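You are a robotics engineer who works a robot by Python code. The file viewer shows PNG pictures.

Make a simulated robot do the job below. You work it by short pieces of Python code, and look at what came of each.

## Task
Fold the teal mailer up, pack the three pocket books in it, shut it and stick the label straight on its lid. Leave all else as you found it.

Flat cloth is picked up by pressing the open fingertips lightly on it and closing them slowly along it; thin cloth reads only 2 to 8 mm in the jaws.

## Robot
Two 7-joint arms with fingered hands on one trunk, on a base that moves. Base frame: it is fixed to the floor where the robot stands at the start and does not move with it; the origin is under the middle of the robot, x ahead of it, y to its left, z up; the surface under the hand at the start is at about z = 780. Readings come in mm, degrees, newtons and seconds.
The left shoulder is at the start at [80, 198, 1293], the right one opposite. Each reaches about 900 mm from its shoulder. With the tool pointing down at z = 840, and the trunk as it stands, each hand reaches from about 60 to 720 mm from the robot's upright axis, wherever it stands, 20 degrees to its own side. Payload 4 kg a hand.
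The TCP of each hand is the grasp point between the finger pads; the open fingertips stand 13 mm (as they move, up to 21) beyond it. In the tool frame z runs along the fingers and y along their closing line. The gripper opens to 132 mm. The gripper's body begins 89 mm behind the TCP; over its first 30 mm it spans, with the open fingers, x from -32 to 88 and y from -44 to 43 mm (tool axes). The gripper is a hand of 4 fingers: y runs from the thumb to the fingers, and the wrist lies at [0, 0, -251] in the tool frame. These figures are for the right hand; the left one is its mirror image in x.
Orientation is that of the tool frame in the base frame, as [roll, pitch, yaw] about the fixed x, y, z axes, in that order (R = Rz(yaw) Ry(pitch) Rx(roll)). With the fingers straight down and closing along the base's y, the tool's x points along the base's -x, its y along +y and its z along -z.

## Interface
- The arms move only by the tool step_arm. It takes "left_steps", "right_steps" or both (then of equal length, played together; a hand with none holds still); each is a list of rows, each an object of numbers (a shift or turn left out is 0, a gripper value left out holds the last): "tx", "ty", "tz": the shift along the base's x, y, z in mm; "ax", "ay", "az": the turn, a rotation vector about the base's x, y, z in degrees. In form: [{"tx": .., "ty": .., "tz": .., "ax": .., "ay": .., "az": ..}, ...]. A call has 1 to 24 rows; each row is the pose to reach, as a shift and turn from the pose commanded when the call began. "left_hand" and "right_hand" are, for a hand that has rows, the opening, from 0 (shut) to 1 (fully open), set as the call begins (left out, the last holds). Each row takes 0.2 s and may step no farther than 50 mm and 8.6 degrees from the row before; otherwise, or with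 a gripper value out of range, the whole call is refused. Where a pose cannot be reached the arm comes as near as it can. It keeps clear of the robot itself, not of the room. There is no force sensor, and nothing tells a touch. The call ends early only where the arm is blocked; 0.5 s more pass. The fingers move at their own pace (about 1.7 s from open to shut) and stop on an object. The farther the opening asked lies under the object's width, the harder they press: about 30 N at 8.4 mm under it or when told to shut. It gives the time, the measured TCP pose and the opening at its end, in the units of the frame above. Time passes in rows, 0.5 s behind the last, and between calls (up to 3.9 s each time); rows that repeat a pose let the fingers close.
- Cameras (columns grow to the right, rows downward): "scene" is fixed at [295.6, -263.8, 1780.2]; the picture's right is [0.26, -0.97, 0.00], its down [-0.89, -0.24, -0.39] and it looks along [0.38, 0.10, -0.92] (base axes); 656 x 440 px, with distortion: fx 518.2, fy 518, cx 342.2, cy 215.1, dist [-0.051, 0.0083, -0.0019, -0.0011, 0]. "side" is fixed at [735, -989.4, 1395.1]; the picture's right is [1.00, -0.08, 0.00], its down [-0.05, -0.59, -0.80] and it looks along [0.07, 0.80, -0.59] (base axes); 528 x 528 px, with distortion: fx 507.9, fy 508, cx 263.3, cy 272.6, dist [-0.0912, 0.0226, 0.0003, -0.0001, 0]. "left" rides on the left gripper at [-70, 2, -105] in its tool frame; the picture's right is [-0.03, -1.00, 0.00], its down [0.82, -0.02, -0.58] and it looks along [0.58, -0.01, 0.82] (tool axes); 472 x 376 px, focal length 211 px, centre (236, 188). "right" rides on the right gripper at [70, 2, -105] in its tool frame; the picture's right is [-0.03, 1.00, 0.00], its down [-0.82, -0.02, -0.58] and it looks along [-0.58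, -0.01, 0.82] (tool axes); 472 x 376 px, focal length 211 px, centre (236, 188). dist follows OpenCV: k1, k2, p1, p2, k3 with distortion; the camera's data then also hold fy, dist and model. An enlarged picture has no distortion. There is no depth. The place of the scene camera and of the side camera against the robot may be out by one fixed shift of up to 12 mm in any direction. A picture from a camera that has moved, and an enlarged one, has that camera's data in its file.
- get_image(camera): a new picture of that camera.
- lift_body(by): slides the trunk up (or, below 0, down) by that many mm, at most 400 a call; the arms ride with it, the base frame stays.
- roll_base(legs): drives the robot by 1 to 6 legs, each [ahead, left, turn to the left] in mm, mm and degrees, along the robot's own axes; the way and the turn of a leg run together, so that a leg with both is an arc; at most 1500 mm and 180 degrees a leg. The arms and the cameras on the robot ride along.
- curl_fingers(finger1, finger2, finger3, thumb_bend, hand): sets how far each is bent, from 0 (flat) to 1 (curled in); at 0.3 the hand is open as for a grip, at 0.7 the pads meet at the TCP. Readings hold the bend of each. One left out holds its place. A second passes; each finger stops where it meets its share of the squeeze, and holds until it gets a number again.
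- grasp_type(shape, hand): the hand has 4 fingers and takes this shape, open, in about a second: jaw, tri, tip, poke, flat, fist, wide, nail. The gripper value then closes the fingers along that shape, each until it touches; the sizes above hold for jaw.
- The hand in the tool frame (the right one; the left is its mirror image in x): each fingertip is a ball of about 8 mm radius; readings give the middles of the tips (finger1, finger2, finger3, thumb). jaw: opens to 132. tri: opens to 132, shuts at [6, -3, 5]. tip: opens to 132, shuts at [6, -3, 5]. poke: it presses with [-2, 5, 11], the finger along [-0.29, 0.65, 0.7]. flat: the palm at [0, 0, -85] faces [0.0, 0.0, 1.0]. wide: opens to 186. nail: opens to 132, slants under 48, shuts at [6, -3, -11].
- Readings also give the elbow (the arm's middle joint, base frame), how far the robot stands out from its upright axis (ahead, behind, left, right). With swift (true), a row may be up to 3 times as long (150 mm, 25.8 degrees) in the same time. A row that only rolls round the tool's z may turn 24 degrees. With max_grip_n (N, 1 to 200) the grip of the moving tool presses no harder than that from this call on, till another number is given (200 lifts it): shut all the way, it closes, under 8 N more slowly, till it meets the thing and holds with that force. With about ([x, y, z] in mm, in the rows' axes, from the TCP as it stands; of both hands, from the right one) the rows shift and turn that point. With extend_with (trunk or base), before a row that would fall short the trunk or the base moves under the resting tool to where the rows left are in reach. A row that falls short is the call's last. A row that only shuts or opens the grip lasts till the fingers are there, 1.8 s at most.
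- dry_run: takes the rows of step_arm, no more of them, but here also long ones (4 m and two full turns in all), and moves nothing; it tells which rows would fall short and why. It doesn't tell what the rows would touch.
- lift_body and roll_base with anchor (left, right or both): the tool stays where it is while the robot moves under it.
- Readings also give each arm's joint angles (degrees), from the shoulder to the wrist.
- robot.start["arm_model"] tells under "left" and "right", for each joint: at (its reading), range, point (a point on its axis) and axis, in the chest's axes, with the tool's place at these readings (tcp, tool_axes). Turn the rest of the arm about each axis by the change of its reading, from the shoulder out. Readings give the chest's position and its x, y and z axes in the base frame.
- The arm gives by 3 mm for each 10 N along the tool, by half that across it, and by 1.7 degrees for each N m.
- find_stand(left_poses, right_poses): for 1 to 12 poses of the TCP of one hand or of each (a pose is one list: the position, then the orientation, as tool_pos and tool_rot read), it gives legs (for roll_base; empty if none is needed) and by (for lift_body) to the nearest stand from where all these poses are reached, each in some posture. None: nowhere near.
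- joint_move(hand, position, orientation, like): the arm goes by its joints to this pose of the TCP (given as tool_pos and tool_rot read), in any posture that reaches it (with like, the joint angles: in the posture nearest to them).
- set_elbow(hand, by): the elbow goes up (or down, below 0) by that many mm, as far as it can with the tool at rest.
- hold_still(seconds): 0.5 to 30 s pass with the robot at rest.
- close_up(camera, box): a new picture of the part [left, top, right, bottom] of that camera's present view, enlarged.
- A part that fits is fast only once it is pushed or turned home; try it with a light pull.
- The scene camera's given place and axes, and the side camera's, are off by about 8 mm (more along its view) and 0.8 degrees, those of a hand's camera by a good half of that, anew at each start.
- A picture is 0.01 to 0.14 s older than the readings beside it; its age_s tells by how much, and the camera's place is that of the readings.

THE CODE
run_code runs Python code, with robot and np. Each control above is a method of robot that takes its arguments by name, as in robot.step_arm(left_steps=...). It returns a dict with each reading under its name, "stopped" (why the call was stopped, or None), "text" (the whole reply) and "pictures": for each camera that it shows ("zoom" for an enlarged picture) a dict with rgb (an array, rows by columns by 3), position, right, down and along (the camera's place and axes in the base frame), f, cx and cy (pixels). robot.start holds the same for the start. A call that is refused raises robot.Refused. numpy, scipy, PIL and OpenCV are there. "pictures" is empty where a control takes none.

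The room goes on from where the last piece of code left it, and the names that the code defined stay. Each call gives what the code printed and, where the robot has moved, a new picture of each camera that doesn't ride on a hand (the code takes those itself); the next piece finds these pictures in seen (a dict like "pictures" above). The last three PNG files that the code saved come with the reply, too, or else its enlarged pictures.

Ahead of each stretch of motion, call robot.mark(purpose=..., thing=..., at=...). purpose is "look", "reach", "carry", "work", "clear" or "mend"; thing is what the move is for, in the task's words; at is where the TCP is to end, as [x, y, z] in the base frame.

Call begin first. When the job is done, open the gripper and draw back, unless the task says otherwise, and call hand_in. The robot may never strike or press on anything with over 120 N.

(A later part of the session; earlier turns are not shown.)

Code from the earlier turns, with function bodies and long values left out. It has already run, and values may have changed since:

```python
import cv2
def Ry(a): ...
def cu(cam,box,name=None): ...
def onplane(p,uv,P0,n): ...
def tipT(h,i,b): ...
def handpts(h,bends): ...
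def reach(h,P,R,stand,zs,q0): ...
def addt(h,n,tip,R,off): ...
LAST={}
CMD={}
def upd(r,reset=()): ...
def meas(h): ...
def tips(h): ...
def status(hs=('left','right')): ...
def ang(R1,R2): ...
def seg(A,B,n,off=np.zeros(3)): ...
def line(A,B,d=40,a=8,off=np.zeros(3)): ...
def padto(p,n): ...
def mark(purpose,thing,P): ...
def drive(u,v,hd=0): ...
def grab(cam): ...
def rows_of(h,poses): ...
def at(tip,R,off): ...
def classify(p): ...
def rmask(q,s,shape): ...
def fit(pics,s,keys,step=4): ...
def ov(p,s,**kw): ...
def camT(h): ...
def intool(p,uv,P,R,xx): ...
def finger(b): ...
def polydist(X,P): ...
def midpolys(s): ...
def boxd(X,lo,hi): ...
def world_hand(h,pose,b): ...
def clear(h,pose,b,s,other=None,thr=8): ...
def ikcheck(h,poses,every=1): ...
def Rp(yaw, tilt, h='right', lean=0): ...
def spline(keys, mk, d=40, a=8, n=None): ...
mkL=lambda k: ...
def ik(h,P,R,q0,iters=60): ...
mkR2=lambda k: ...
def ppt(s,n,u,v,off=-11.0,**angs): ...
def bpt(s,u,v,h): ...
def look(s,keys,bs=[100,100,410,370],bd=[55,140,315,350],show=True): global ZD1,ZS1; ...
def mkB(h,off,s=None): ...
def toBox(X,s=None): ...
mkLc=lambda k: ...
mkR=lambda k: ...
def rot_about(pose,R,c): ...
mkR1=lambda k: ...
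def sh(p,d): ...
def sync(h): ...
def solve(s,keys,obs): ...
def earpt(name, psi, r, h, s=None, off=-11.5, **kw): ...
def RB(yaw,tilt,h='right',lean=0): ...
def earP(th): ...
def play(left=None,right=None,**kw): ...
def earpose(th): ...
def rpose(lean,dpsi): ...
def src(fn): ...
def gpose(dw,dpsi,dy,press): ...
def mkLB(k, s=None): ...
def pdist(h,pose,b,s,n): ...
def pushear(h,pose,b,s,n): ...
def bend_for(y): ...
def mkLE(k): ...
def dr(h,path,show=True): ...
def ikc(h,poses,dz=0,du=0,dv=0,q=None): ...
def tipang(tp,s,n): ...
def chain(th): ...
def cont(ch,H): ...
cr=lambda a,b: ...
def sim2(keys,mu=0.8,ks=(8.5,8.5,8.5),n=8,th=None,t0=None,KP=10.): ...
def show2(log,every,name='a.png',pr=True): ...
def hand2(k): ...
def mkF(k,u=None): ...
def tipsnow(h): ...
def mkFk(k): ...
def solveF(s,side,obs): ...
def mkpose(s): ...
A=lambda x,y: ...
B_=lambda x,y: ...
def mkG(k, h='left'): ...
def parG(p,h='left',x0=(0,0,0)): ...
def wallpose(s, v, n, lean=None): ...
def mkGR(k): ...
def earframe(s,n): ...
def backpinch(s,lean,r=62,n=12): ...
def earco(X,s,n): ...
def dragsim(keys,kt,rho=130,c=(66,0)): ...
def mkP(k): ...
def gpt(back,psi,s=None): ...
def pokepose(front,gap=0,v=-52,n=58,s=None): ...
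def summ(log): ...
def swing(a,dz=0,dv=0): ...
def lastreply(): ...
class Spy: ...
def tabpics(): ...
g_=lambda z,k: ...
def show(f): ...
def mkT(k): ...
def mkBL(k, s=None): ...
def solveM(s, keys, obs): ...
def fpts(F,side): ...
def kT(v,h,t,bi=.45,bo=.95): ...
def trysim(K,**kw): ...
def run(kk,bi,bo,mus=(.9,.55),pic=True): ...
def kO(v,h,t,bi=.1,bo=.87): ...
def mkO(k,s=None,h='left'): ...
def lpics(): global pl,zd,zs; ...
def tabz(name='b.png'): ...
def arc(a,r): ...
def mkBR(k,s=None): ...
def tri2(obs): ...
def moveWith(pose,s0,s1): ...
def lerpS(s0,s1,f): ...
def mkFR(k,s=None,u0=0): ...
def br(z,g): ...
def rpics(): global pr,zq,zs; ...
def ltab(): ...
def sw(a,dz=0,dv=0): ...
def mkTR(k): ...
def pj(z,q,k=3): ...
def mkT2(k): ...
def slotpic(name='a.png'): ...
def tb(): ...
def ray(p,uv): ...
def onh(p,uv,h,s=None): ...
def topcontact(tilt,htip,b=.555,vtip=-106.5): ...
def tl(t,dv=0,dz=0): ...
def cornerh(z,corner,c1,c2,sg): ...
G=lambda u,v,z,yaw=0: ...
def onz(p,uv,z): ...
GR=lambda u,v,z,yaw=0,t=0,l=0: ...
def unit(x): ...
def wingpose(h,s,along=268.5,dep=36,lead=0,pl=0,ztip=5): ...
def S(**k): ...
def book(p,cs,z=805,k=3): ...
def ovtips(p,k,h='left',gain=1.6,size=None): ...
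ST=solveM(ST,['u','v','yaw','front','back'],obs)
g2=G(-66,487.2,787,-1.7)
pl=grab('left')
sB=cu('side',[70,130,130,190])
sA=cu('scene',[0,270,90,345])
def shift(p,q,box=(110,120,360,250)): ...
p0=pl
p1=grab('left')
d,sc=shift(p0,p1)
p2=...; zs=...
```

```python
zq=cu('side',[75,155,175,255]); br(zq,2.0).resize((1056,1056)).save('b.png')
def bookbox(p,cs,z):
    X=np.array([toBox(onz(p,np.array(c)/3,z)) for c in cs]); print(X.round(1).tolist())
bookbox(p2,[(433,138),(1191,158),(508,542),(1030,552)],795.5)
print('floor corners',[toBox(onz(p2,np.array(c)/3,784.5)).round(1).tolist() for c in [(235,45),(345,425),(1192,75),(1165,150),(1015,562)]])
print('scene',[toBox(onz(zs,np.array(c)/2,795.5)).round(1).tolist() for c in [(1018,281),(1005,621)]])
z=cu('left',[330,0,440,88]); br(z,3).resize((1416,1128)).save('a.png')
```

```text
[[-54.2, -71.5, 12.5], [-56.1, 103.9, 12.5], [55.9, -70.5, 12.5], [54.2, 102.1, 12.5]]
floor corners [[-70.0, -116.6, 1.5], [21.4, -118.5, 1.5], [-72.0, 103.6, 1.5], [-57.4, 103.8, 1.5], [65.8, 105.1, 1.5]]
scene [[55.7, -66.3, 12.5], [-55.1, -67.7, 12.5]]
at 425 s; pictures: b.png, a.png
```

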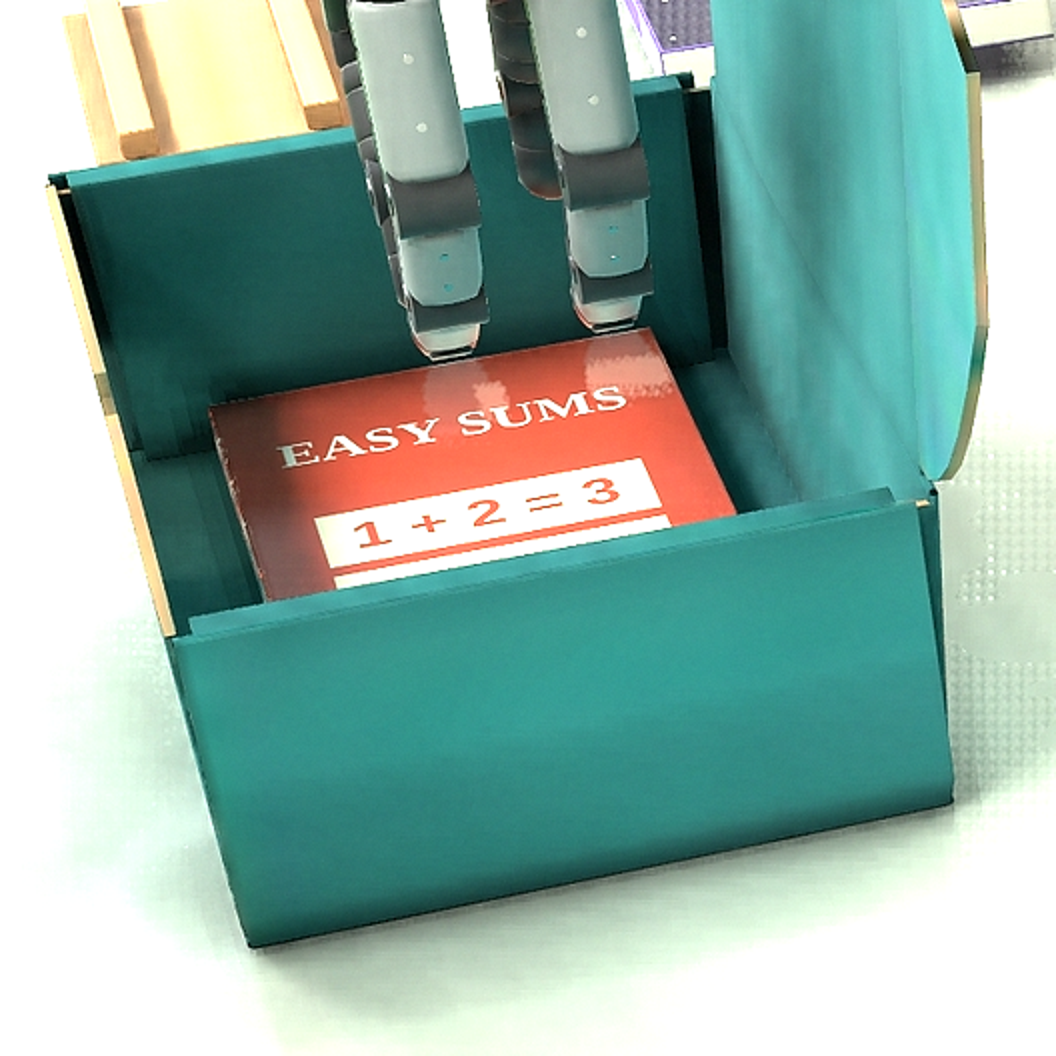

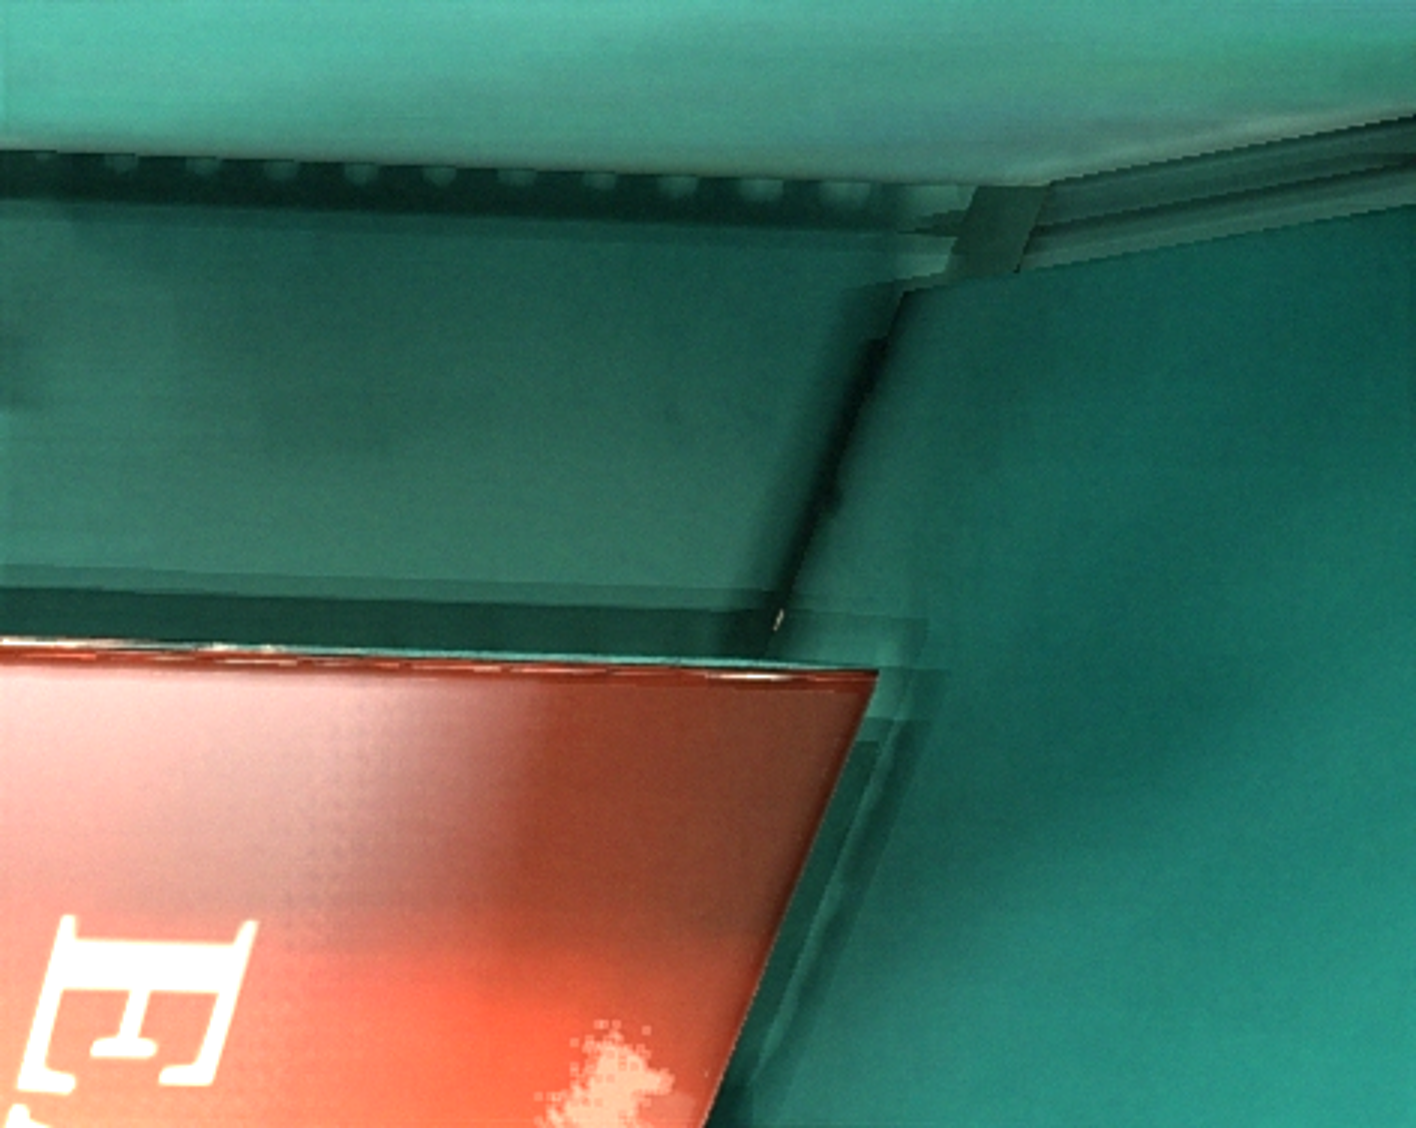

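```python
yw=ST['yaw']
def GB(u,v,z,yaw=0):
    p=bpt(ST,u,v,0); return G(p[0],p[1],z,ST['yaw']+yaw)
mark('mend','red pocket book',GB(0,16,808)[0])
play(left=[GB(8,6,858),GB(4,11,848),GB(1,15,838),GB(0,16,830),GB(-1,17,824),GB(-1,17,820)],left_hand=0.71,max_grip_n=200)
status(('left',)); print(LAST['left_fingertips'])
```

```text
left P [-32.7 160.6 820. ] err [2.6 0.9 0. ] roterr [0.4 0.2 0.4] gap 131.6 bend [0.3, 0.3, 0.3, 0.3] 
  q [-5.3, 22.6, 29.9, 52.0, 131.3, 131.9, 47.7] 
  tips [[-49.2, 87.1, 814.6], [-13.9, 88.1, 815.0], [-16.6, 235.3, 815.7], [-53.2, 234.5, 813.5]]
t 427.9 chest [-633.9    8.  1260.4]
[[-17.7, 73.3, 5.0], [17.6, 72.9, 4.4], [17.4, -74.4, 4.8], [-19.2, -74.2, 7.1]]
at 428 s; pictures: scene, side
```

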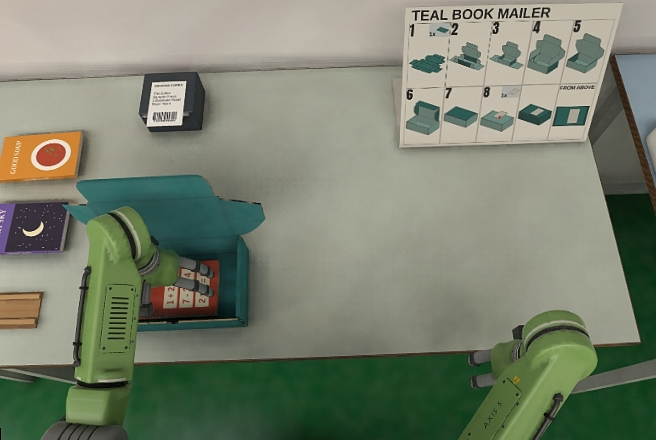

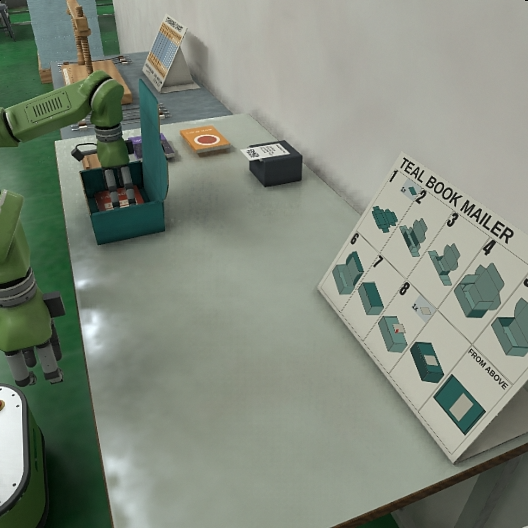

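```python
mark('mend','red pocket book',GB(-1,-7,806.5)[0])
play(left=[GB(-1,17,812),GB(-1,17,806.7),GB(-1,13,806.5),GB(-1,5,806.5),GB(-1,-3,806.5),GB(-1,-7,806.5)])
status(('left',))
p2=grab('left'); br(p2,1.8).resize((1416,1128)).save('a.png')
zs=cu('scene',[60,215,265,355]); br(zs,1.6).resize((1312,888)).save('b.png')
```

```text
left P [-35.1 136.6 807.7] err [-0.1  1.   1.2] roterr [0.6 0.2 0.3] gap 132.3 bend [0.3, 0.3, 0.29, 0.3] 
  q [-7.8, 23.6, 27.2, 51.9, 133.1, 129.0, 52.1] 
  tips [[-51.7, 63.1, 802.0], [-15.7, 64.0, 801.6], [-18.7, 212.1, 803.4], [-55.3, 211.2, 803.6]]
t 429.6 chest [-634.1    8.  1260.4]
at 430 s; pictures: scene, side, a.png, b.png
```

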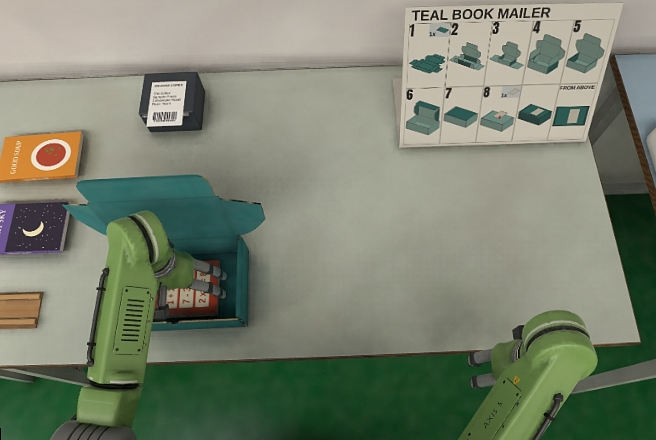

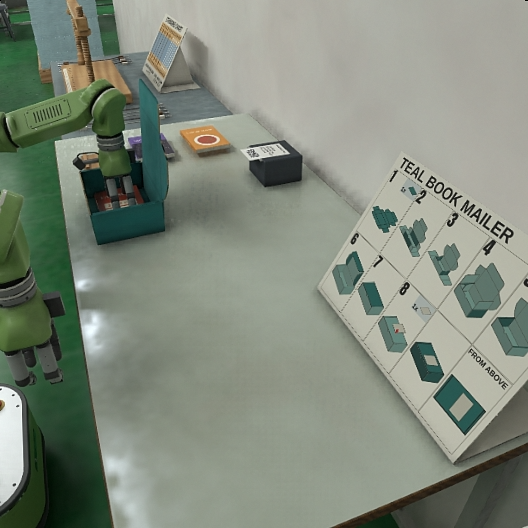

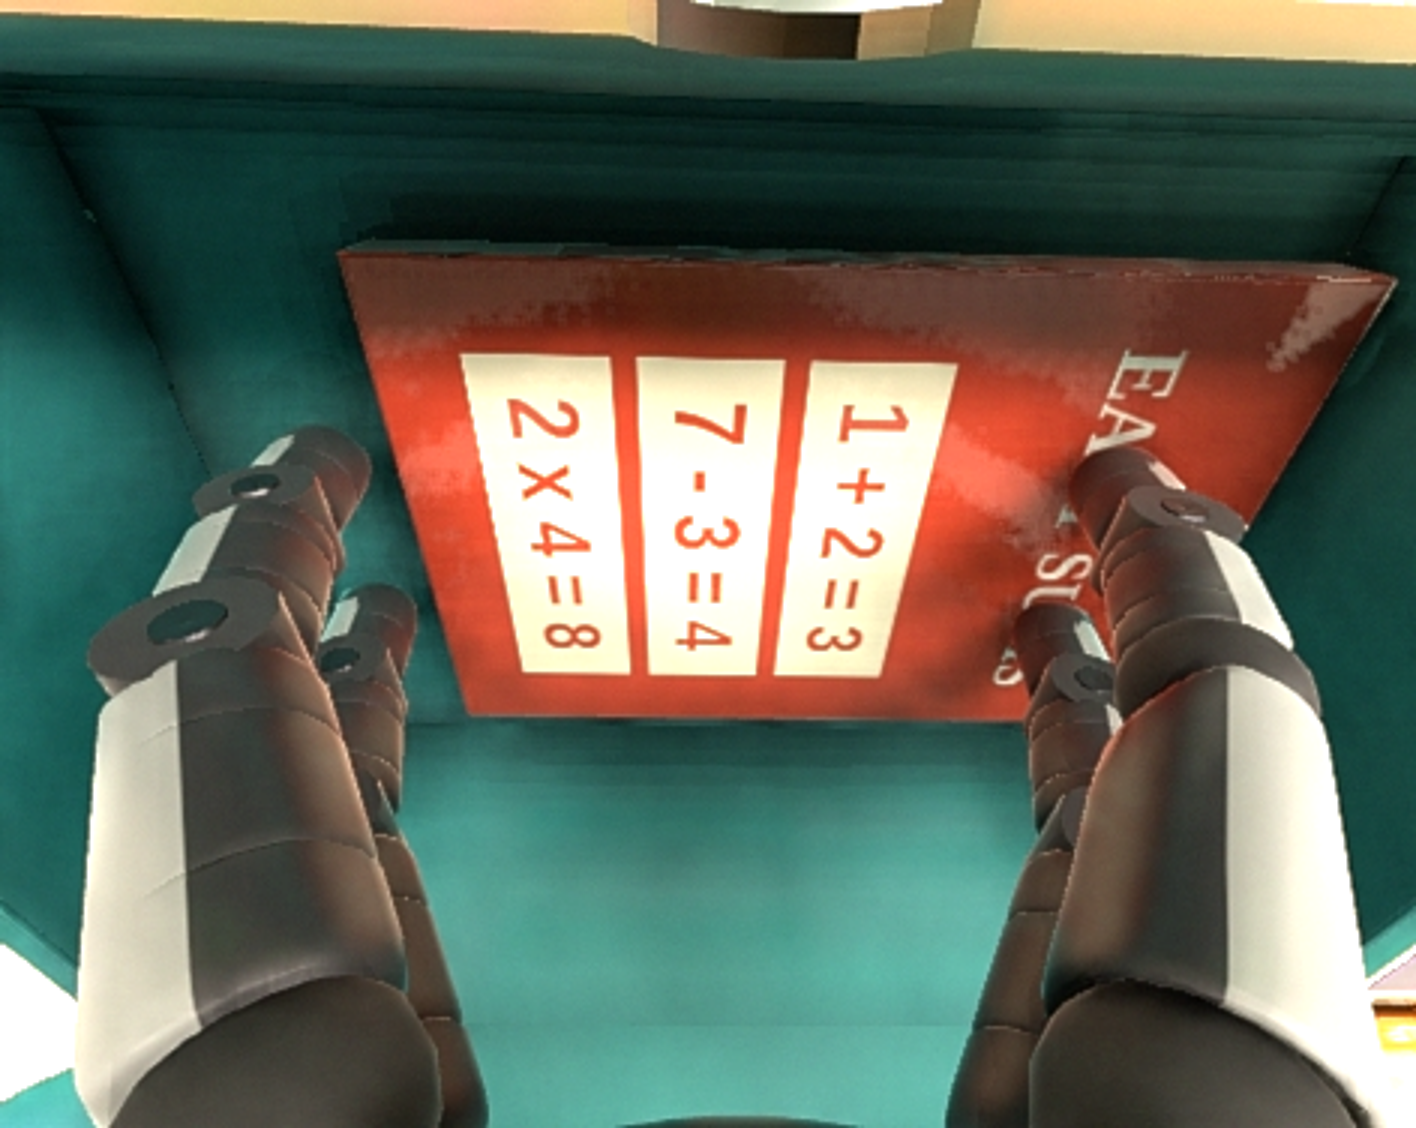

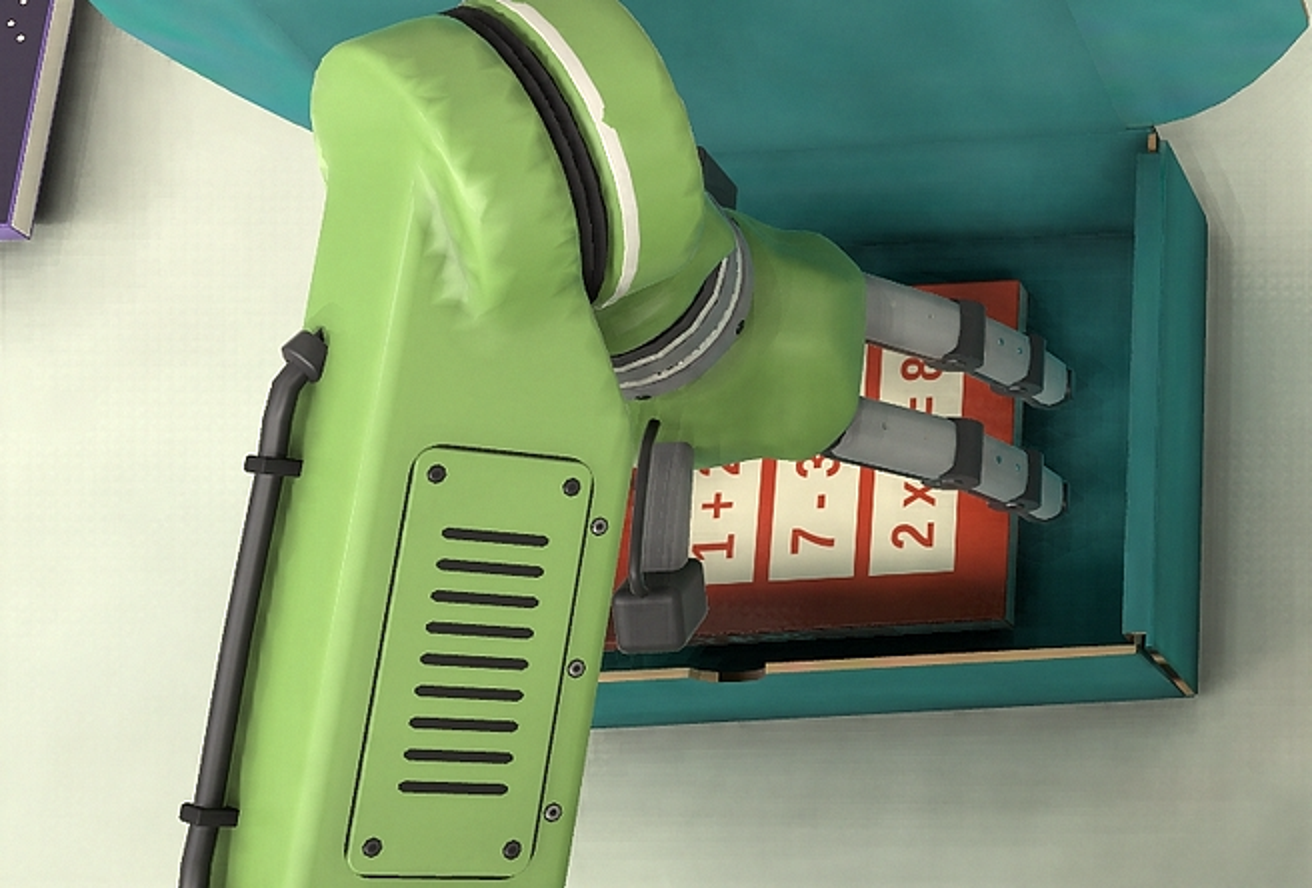

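```python
mark('mend','red pocket book',GB(-1,-27,803.5)[0])
play(left=[GB(-1,-7,803.5),GB(-1,-11,803.5),GB(-1,-19,803.5),GB(-1,-27,803.5)])
status(('left',))
p2=grab('left'); br(p2,1.8).resize((1416,1128)).save('a.png')
zs=cu('scene',[60,215,265,355]); br(zs,1.6).resize((1312,888)).save('b.png')
```

```text
left P [-33.2 116.3 807.3] err [1.6 0.6 3.8] roterr [0.9 0.2 0.3] gap 131.7 bend [0.3, 0.3, 0.29, 0.3] 
  q [-10.2, 25.0, 25.9, 51.3, 133.3, 128.1, 55.1] 
  tips [[-49.8, 42.8, 801.2], [-13.8, 43.6, 800.8], [-16.7, 191.7, 803.4], [-52.6, 190.5, 803.3]]
t 430.9 chest [-634.4    7.9 1260.4]
at 431 s; pictures: scene, side, a.png, b.png
```

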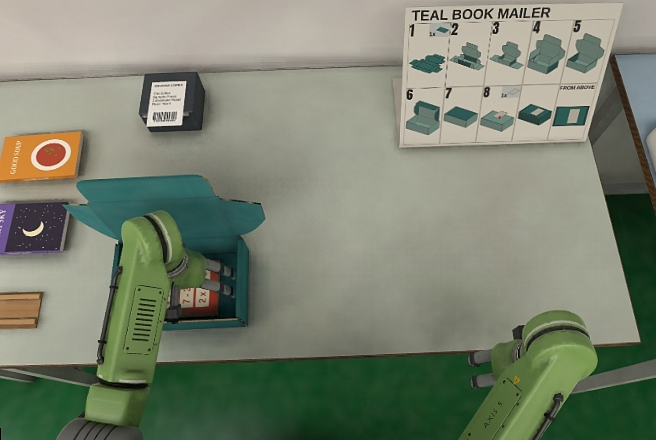

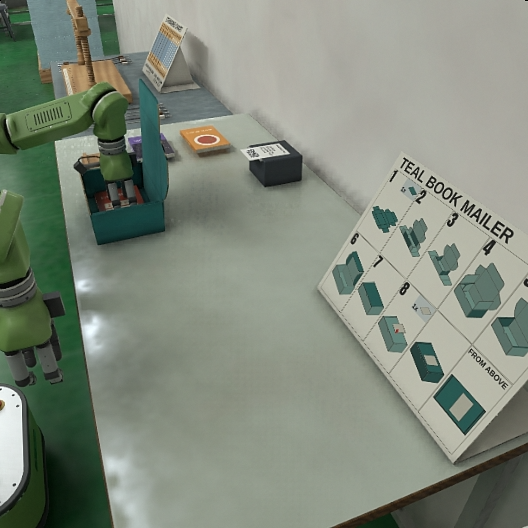

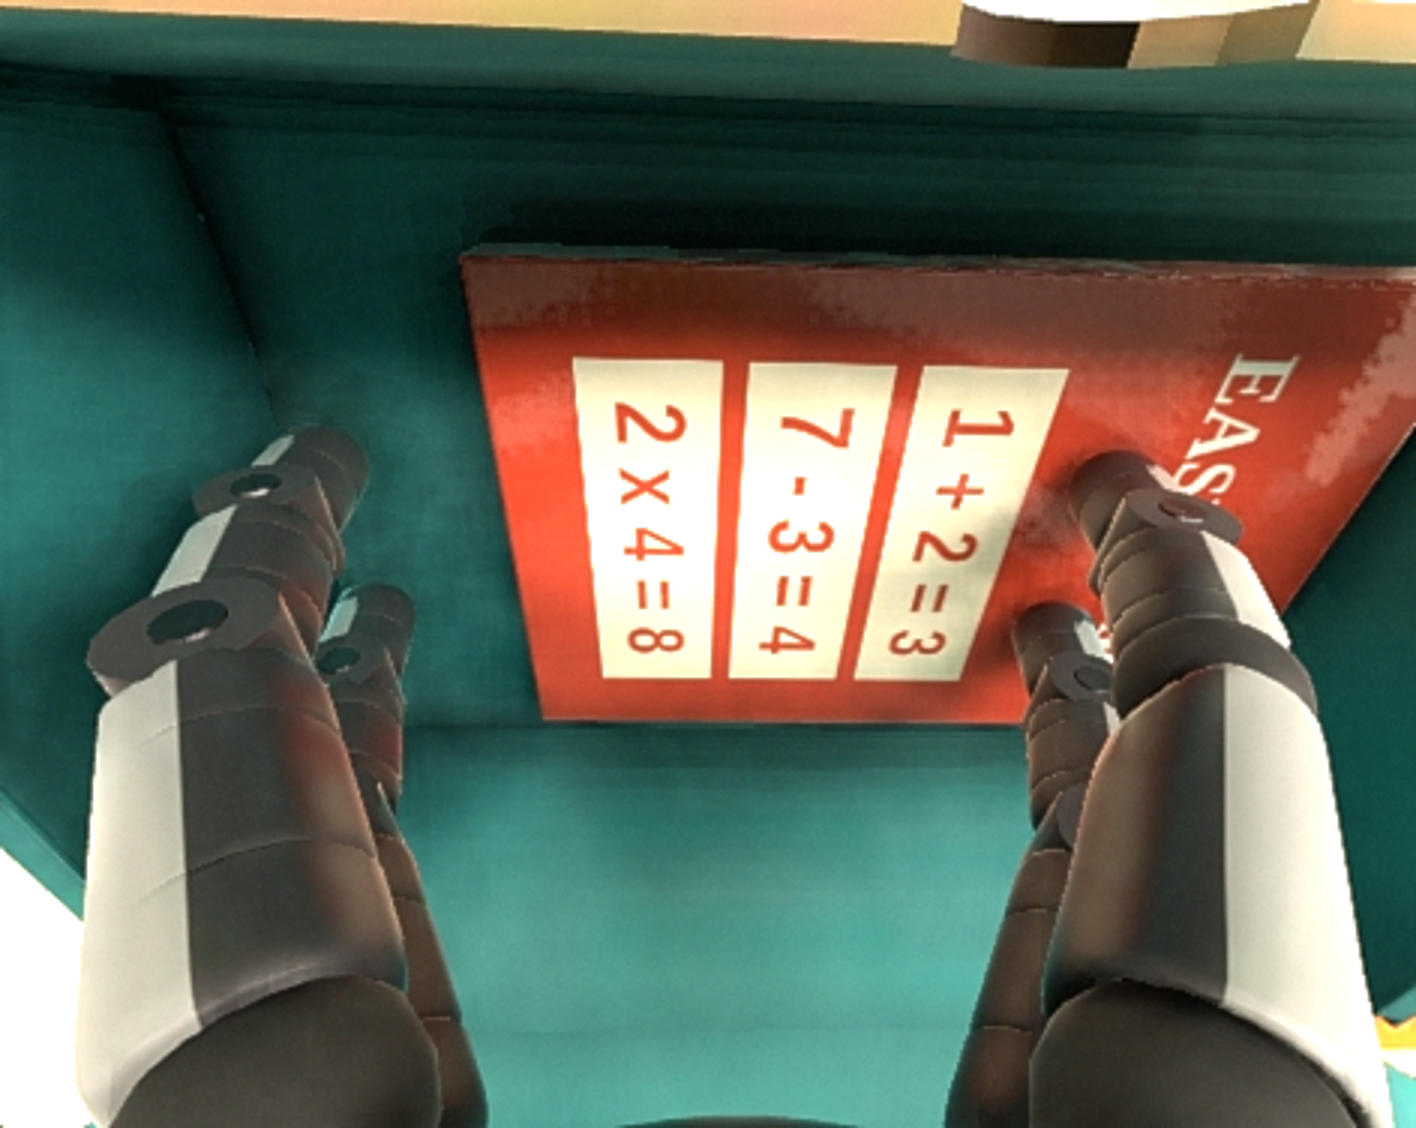

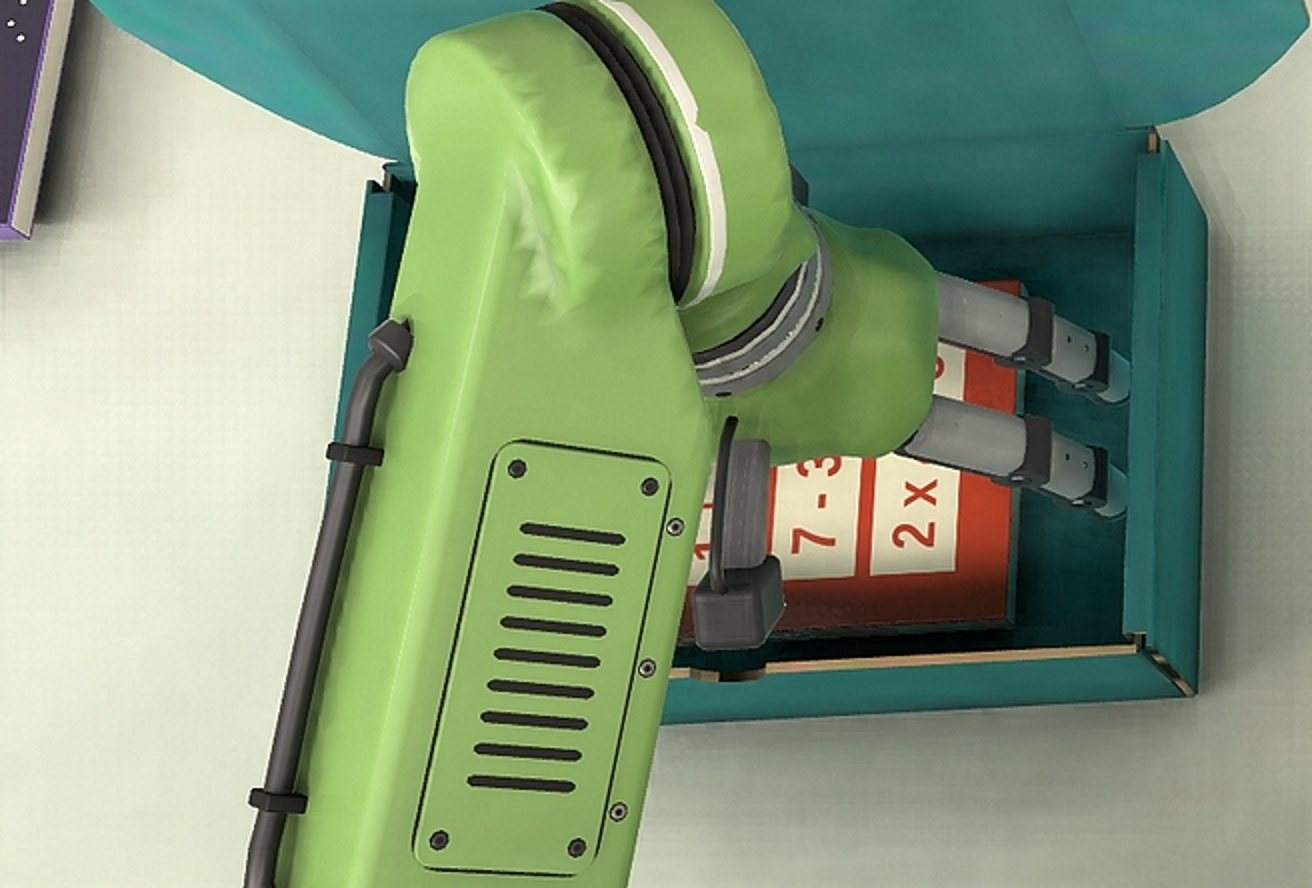

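```python
mark('mend','red pocket book',GB(-1,-12,798.5)[0])
play(left=[GB(-1,-22,811),GB(-1,-5,813),GB(-1,10,812)])
play(left=[GB(-1,10,810),GB(-1,10,807),GB(-1,10,803),GB(-1,10,798.5),GB(-1,5,798.3),GB(-1,-3,798.3),GB(-1,-12,798.3)],left_hand=0.86)
status(('left',)); print(LAST['left_fingertips'])
p2=grab('left'); br(p2,1.8).resize((1416,1128)).save('a.png')
zs=cu('scene',[60,215,265,355]); br(zs,1.6).resize((1312,888)).save('b.png')
```

```text
left P [-33.9 129.6 799.4] err [ 1.1 -1.1  1.1] roterr [0.6 0.3 0.3] gap 159.7 bend [0.17, 0.17, 0.17, 0.11] 
  q [-8.5, 24.4, 25.3, 51.8, 134.4, 127.0, 54.1] 
  tips [[-50.7, 41.5, 802.6], [-13.9, 42.3, 802.5], [-17.1, 218.1, 804.4], [-54.2, 217.3, 804.4]]
t 433.7 chest [-633.9    7.7 1260.4]
[[-18.2, 87.8, -4.0], [18.6, 87.5, -4.1], [18.1, -88.3, -4.2], [-19.0, -88.1, -4.0]]
at 434 s; pictures: scene, side, a.png, b.png
```

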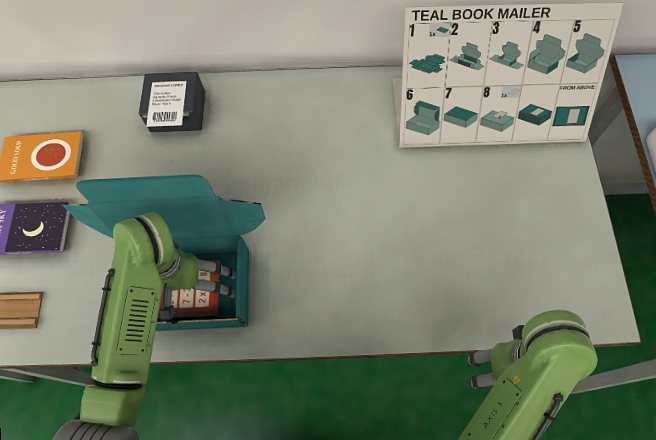

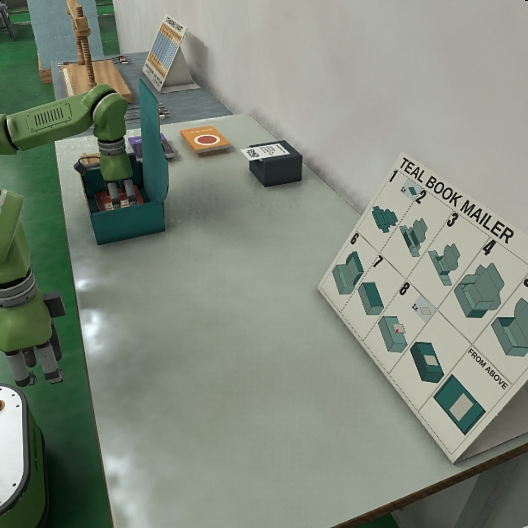

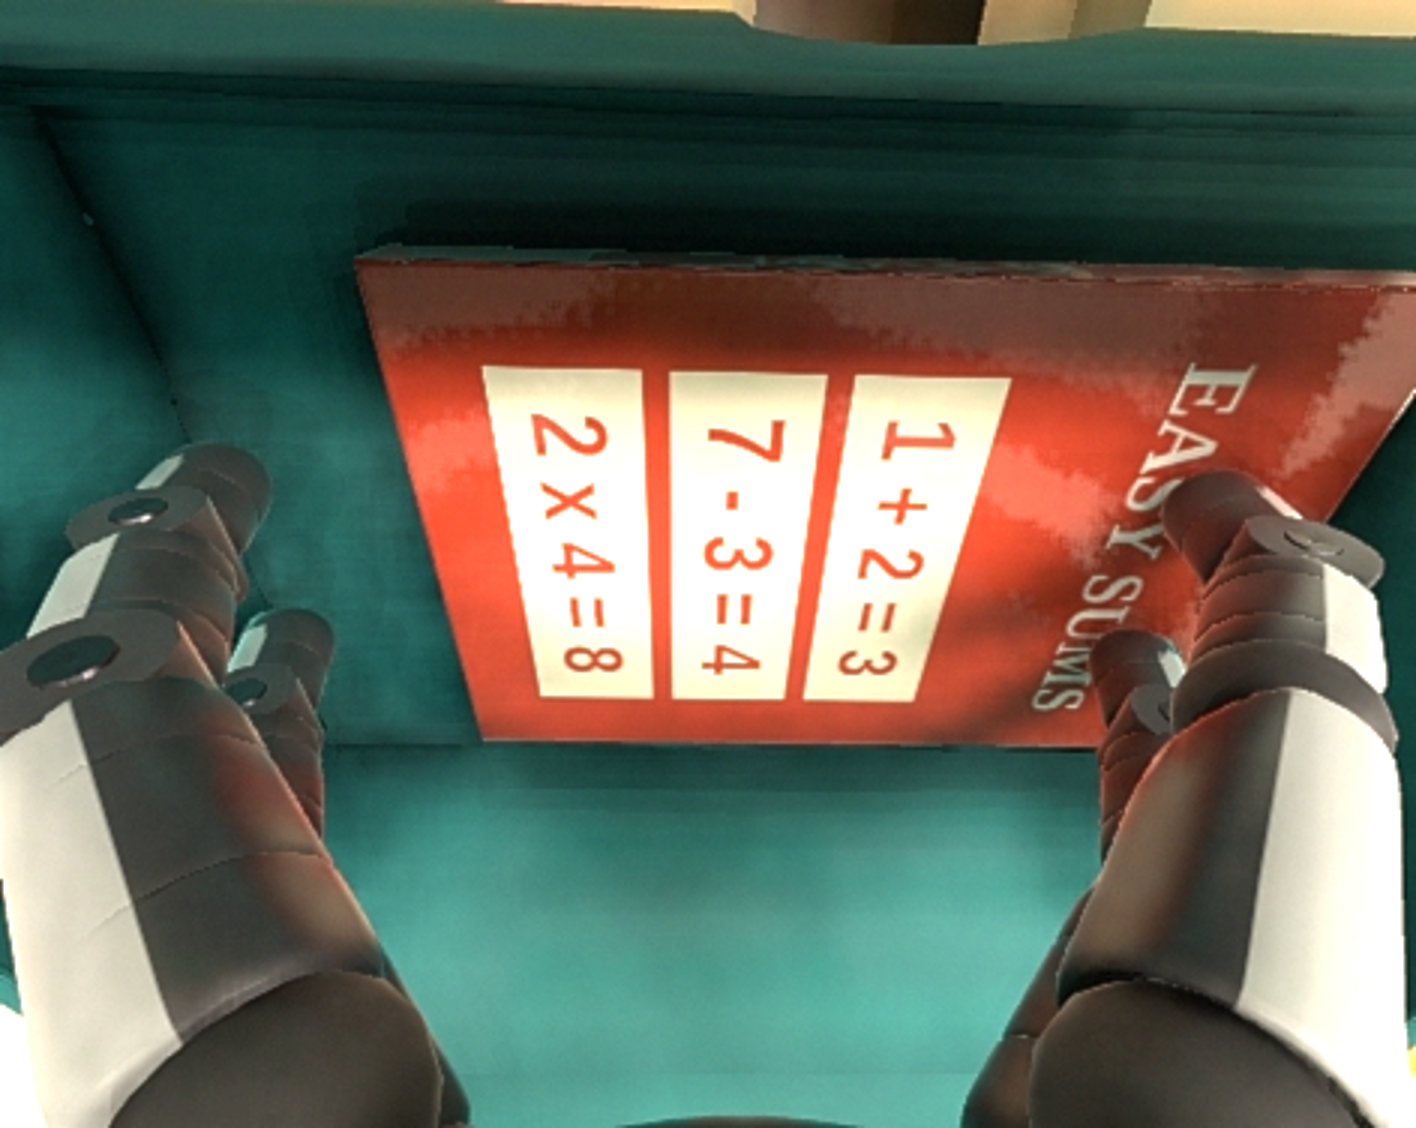

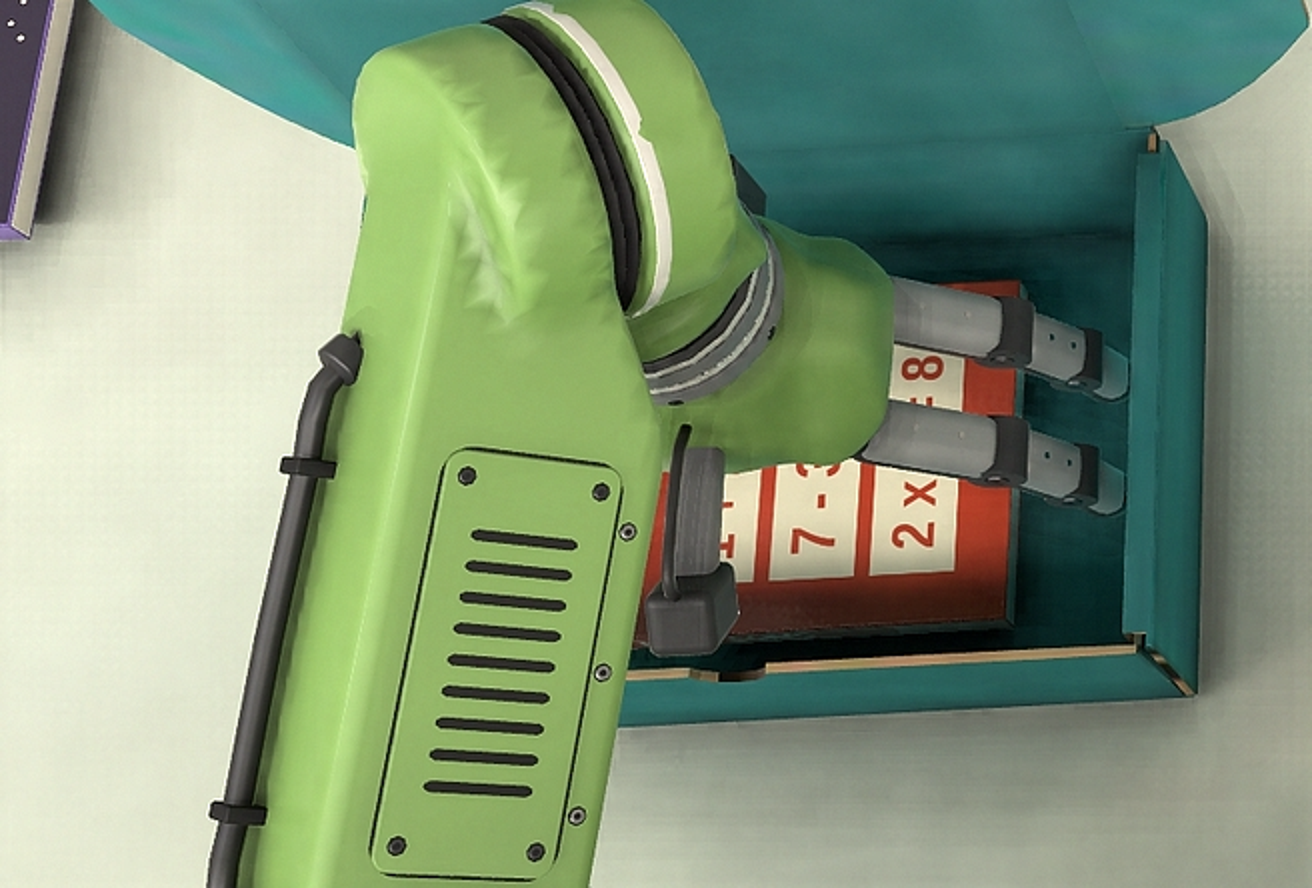

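```python
play(left=[GB(-1,0,800),GB(-1,10,800),GB(-1,11,797),GB(-1,11,793.3)])
status(('left',)); e=meas('left')[0][2]-CMD['left'][0][2]
if e>2.5:
    play(left=[GB(-1,6,793.3),GB(-1,-2,793.3),GB(-1,-11,793.3)])
    status(('left',))
p2=grab('left'); br(p2,1.8).resize((1416,1128)).save('a.png')
zs=cu('scene',[60,215,265,355]); br(zs,1.6).resize((1312,888)).save('b.png')
```

```text
left P [-34.5 152.2 797.4] err [ 0.7 -1.5  4.1] roterr [1.  0.  0.3] gap 160.2 bend [0.17, 0.17, 0.16, 0.11] 
  q [-6.2, 23.9, 25.4, 52.0, 134.3, 126.5, 52.1] 
  tips [[-51.4, 64.0, 799.9], [-14.6, 64.9, 800.0], [-17.8, 241.6, 803.3], [-54.7, 241.3, 803.1]]
t 434.7 chest [-636.6    7.4 1260. ]
left P [-32.8 133.3 796.1] err [2.2 1.6 2.8] roterr [1.2 0.  0.4] gap 162.7 bend [0.17, 0.17, 0.15, 0.07] 
  q [-8.5, 25.0, 24.4, 51.5, 134.4, 126.0, 54.8] 
  tips [[-49.5, 45.1, 798.3], [-12.7, 46.1, 798.4], [-16.2, 223.0, 803.1], [-53.3, 221.7, 803.0]]
t 435.8 chest [-634.8    8.  1259.9]
at 436 s; pictures: scene, side, a.png, b.png
```

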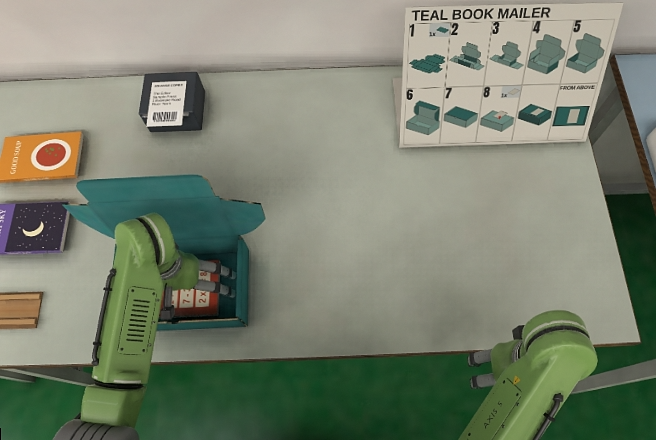

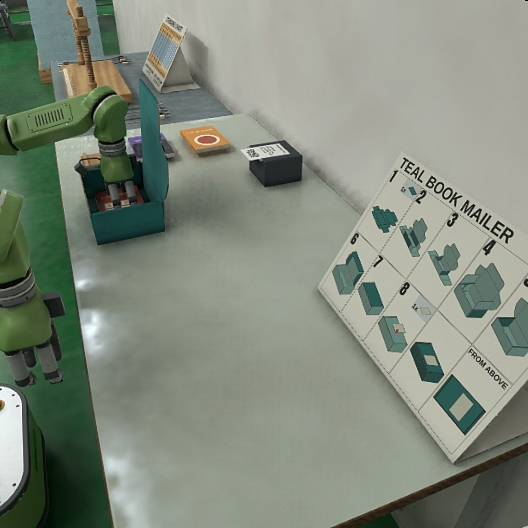

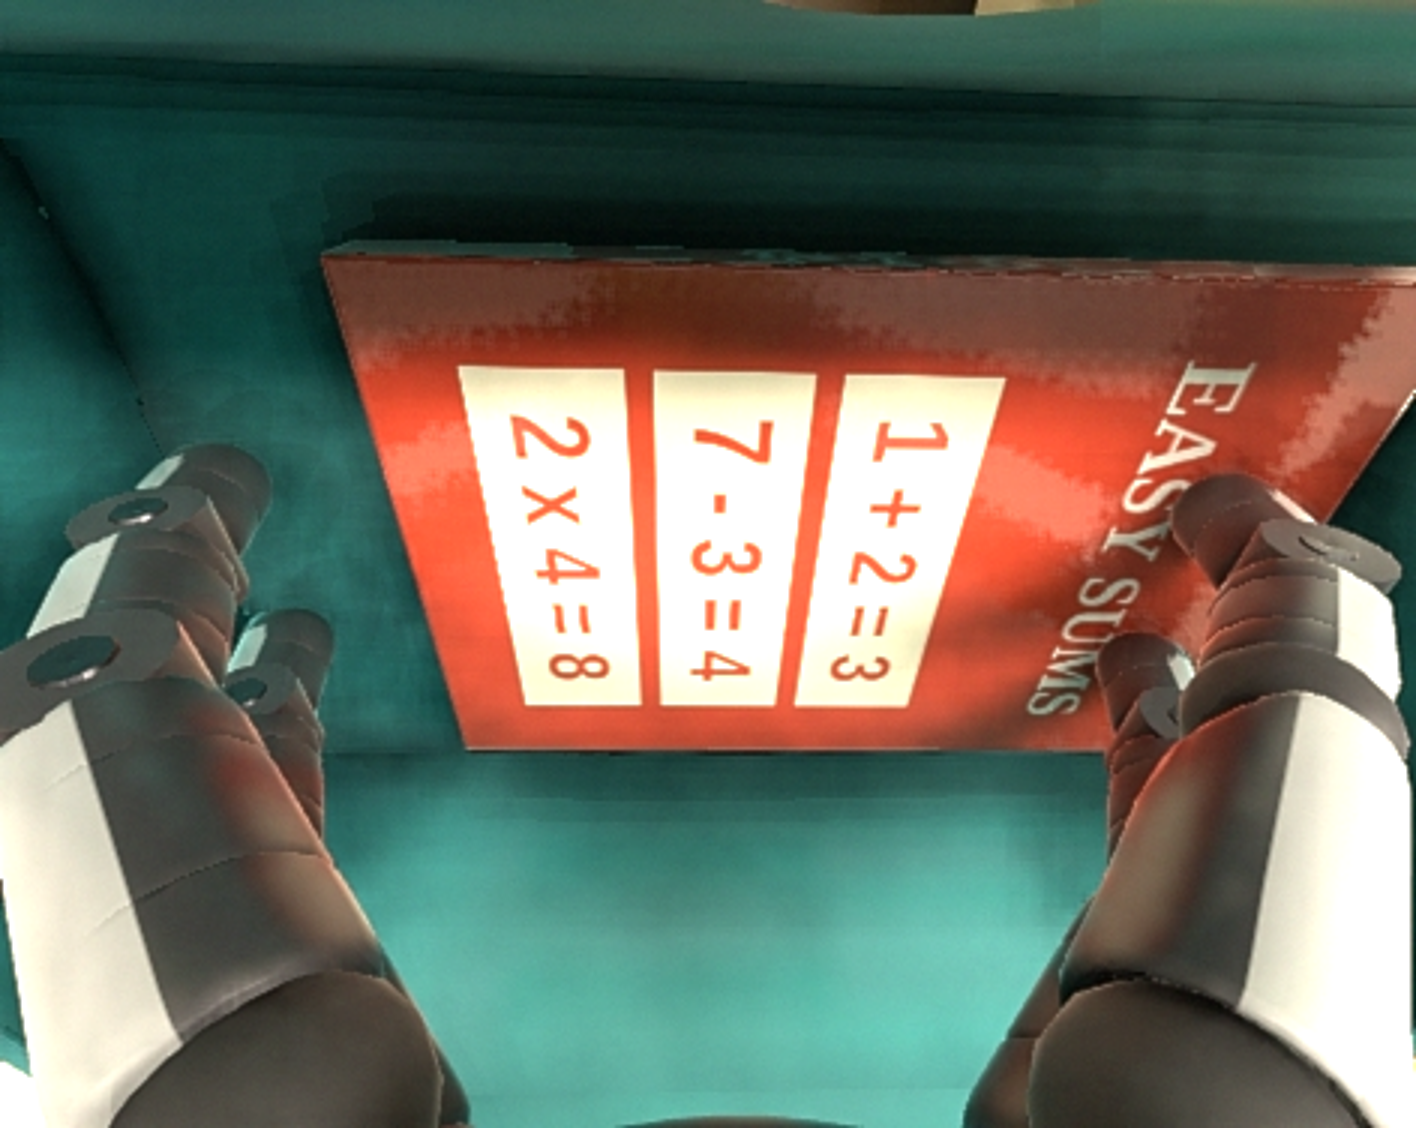

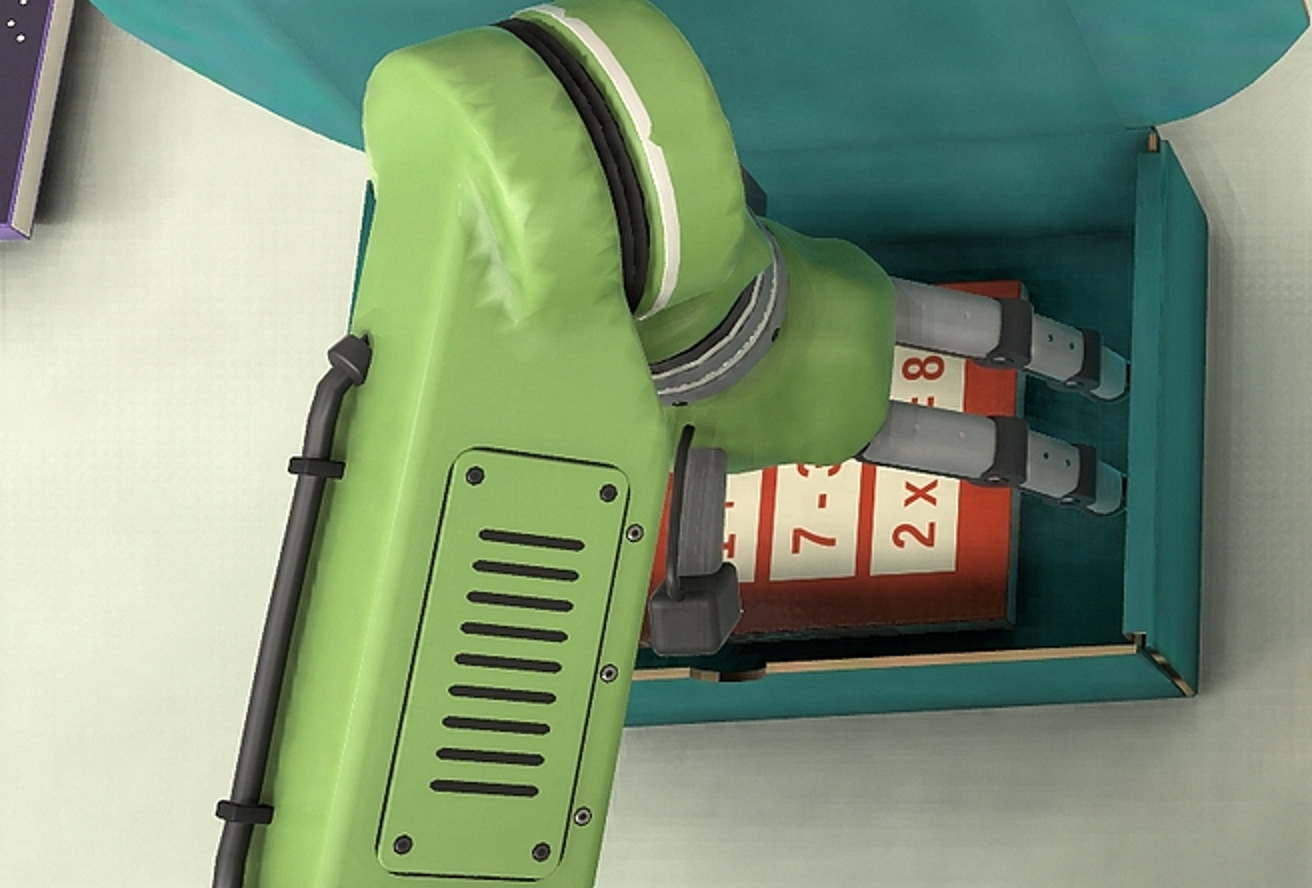

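```python
def mkGB(k): return GB(*k)
k=[(-1,-11,793.3,0),(-2,-6,830,0),(-6,2,870,-14),(-8,12,882,-45),(-5,19,880,-75),(-1,22,872,-90)]
path=spline(k,mkGB,35,8); print(len(path)); dr('left',path)
mark('mend','red pocket book',path[-1][0])
play(left=path,left_hand=115/186)
status(('left',)); print(LAST['left_fingertips']); print([np.round(toBox(t),1).tolist() for t in tips('left')])
p2=grab('left'); ovtips(p2,3,gain=1.6).save('a.png')
zs=cu('scene',[60,215,265,355]); ovtips(zs,2).save('b.png')
zq=cu('side',[70,145,180,255]); ovtips(zq,2,gain=2).save('c.png')
```

```text
13
13 every row is in reach
left P [-34.9 166.4 872.3] err [0.4 1.7 0.3] roterr [ 0.2  0.  -0. ] gap 114.5 bend [0.35, 0.35, 0.36, 0.35] 
  q [-4.5, 16.9, 52.3, 37.2, 129.5, 135.0, -45.5] 
  tips [[-100.7, 183.4, 866.1], [-99.6, 147.7, 867.2], [30.2, 149.3, 867.3], [30.9, 184.3, 868.2]]
t 438.8 chest [-633.1    9.  1260.5]
[[-17.6, 65.6, 6.3], [18.1, 64.9, 5.0], [17.8, -64.9, 4.9], [-17.2, -66.0, 4.2]]
[[-66.1, 41.4, 83.1], [-65.5, 5.7, 84.2], [64.3, 5.9, 84.3], [65.5, 40.9, 85.2]]
at 439 s; pictures: scene, side, a.png, b.png, c.png
```

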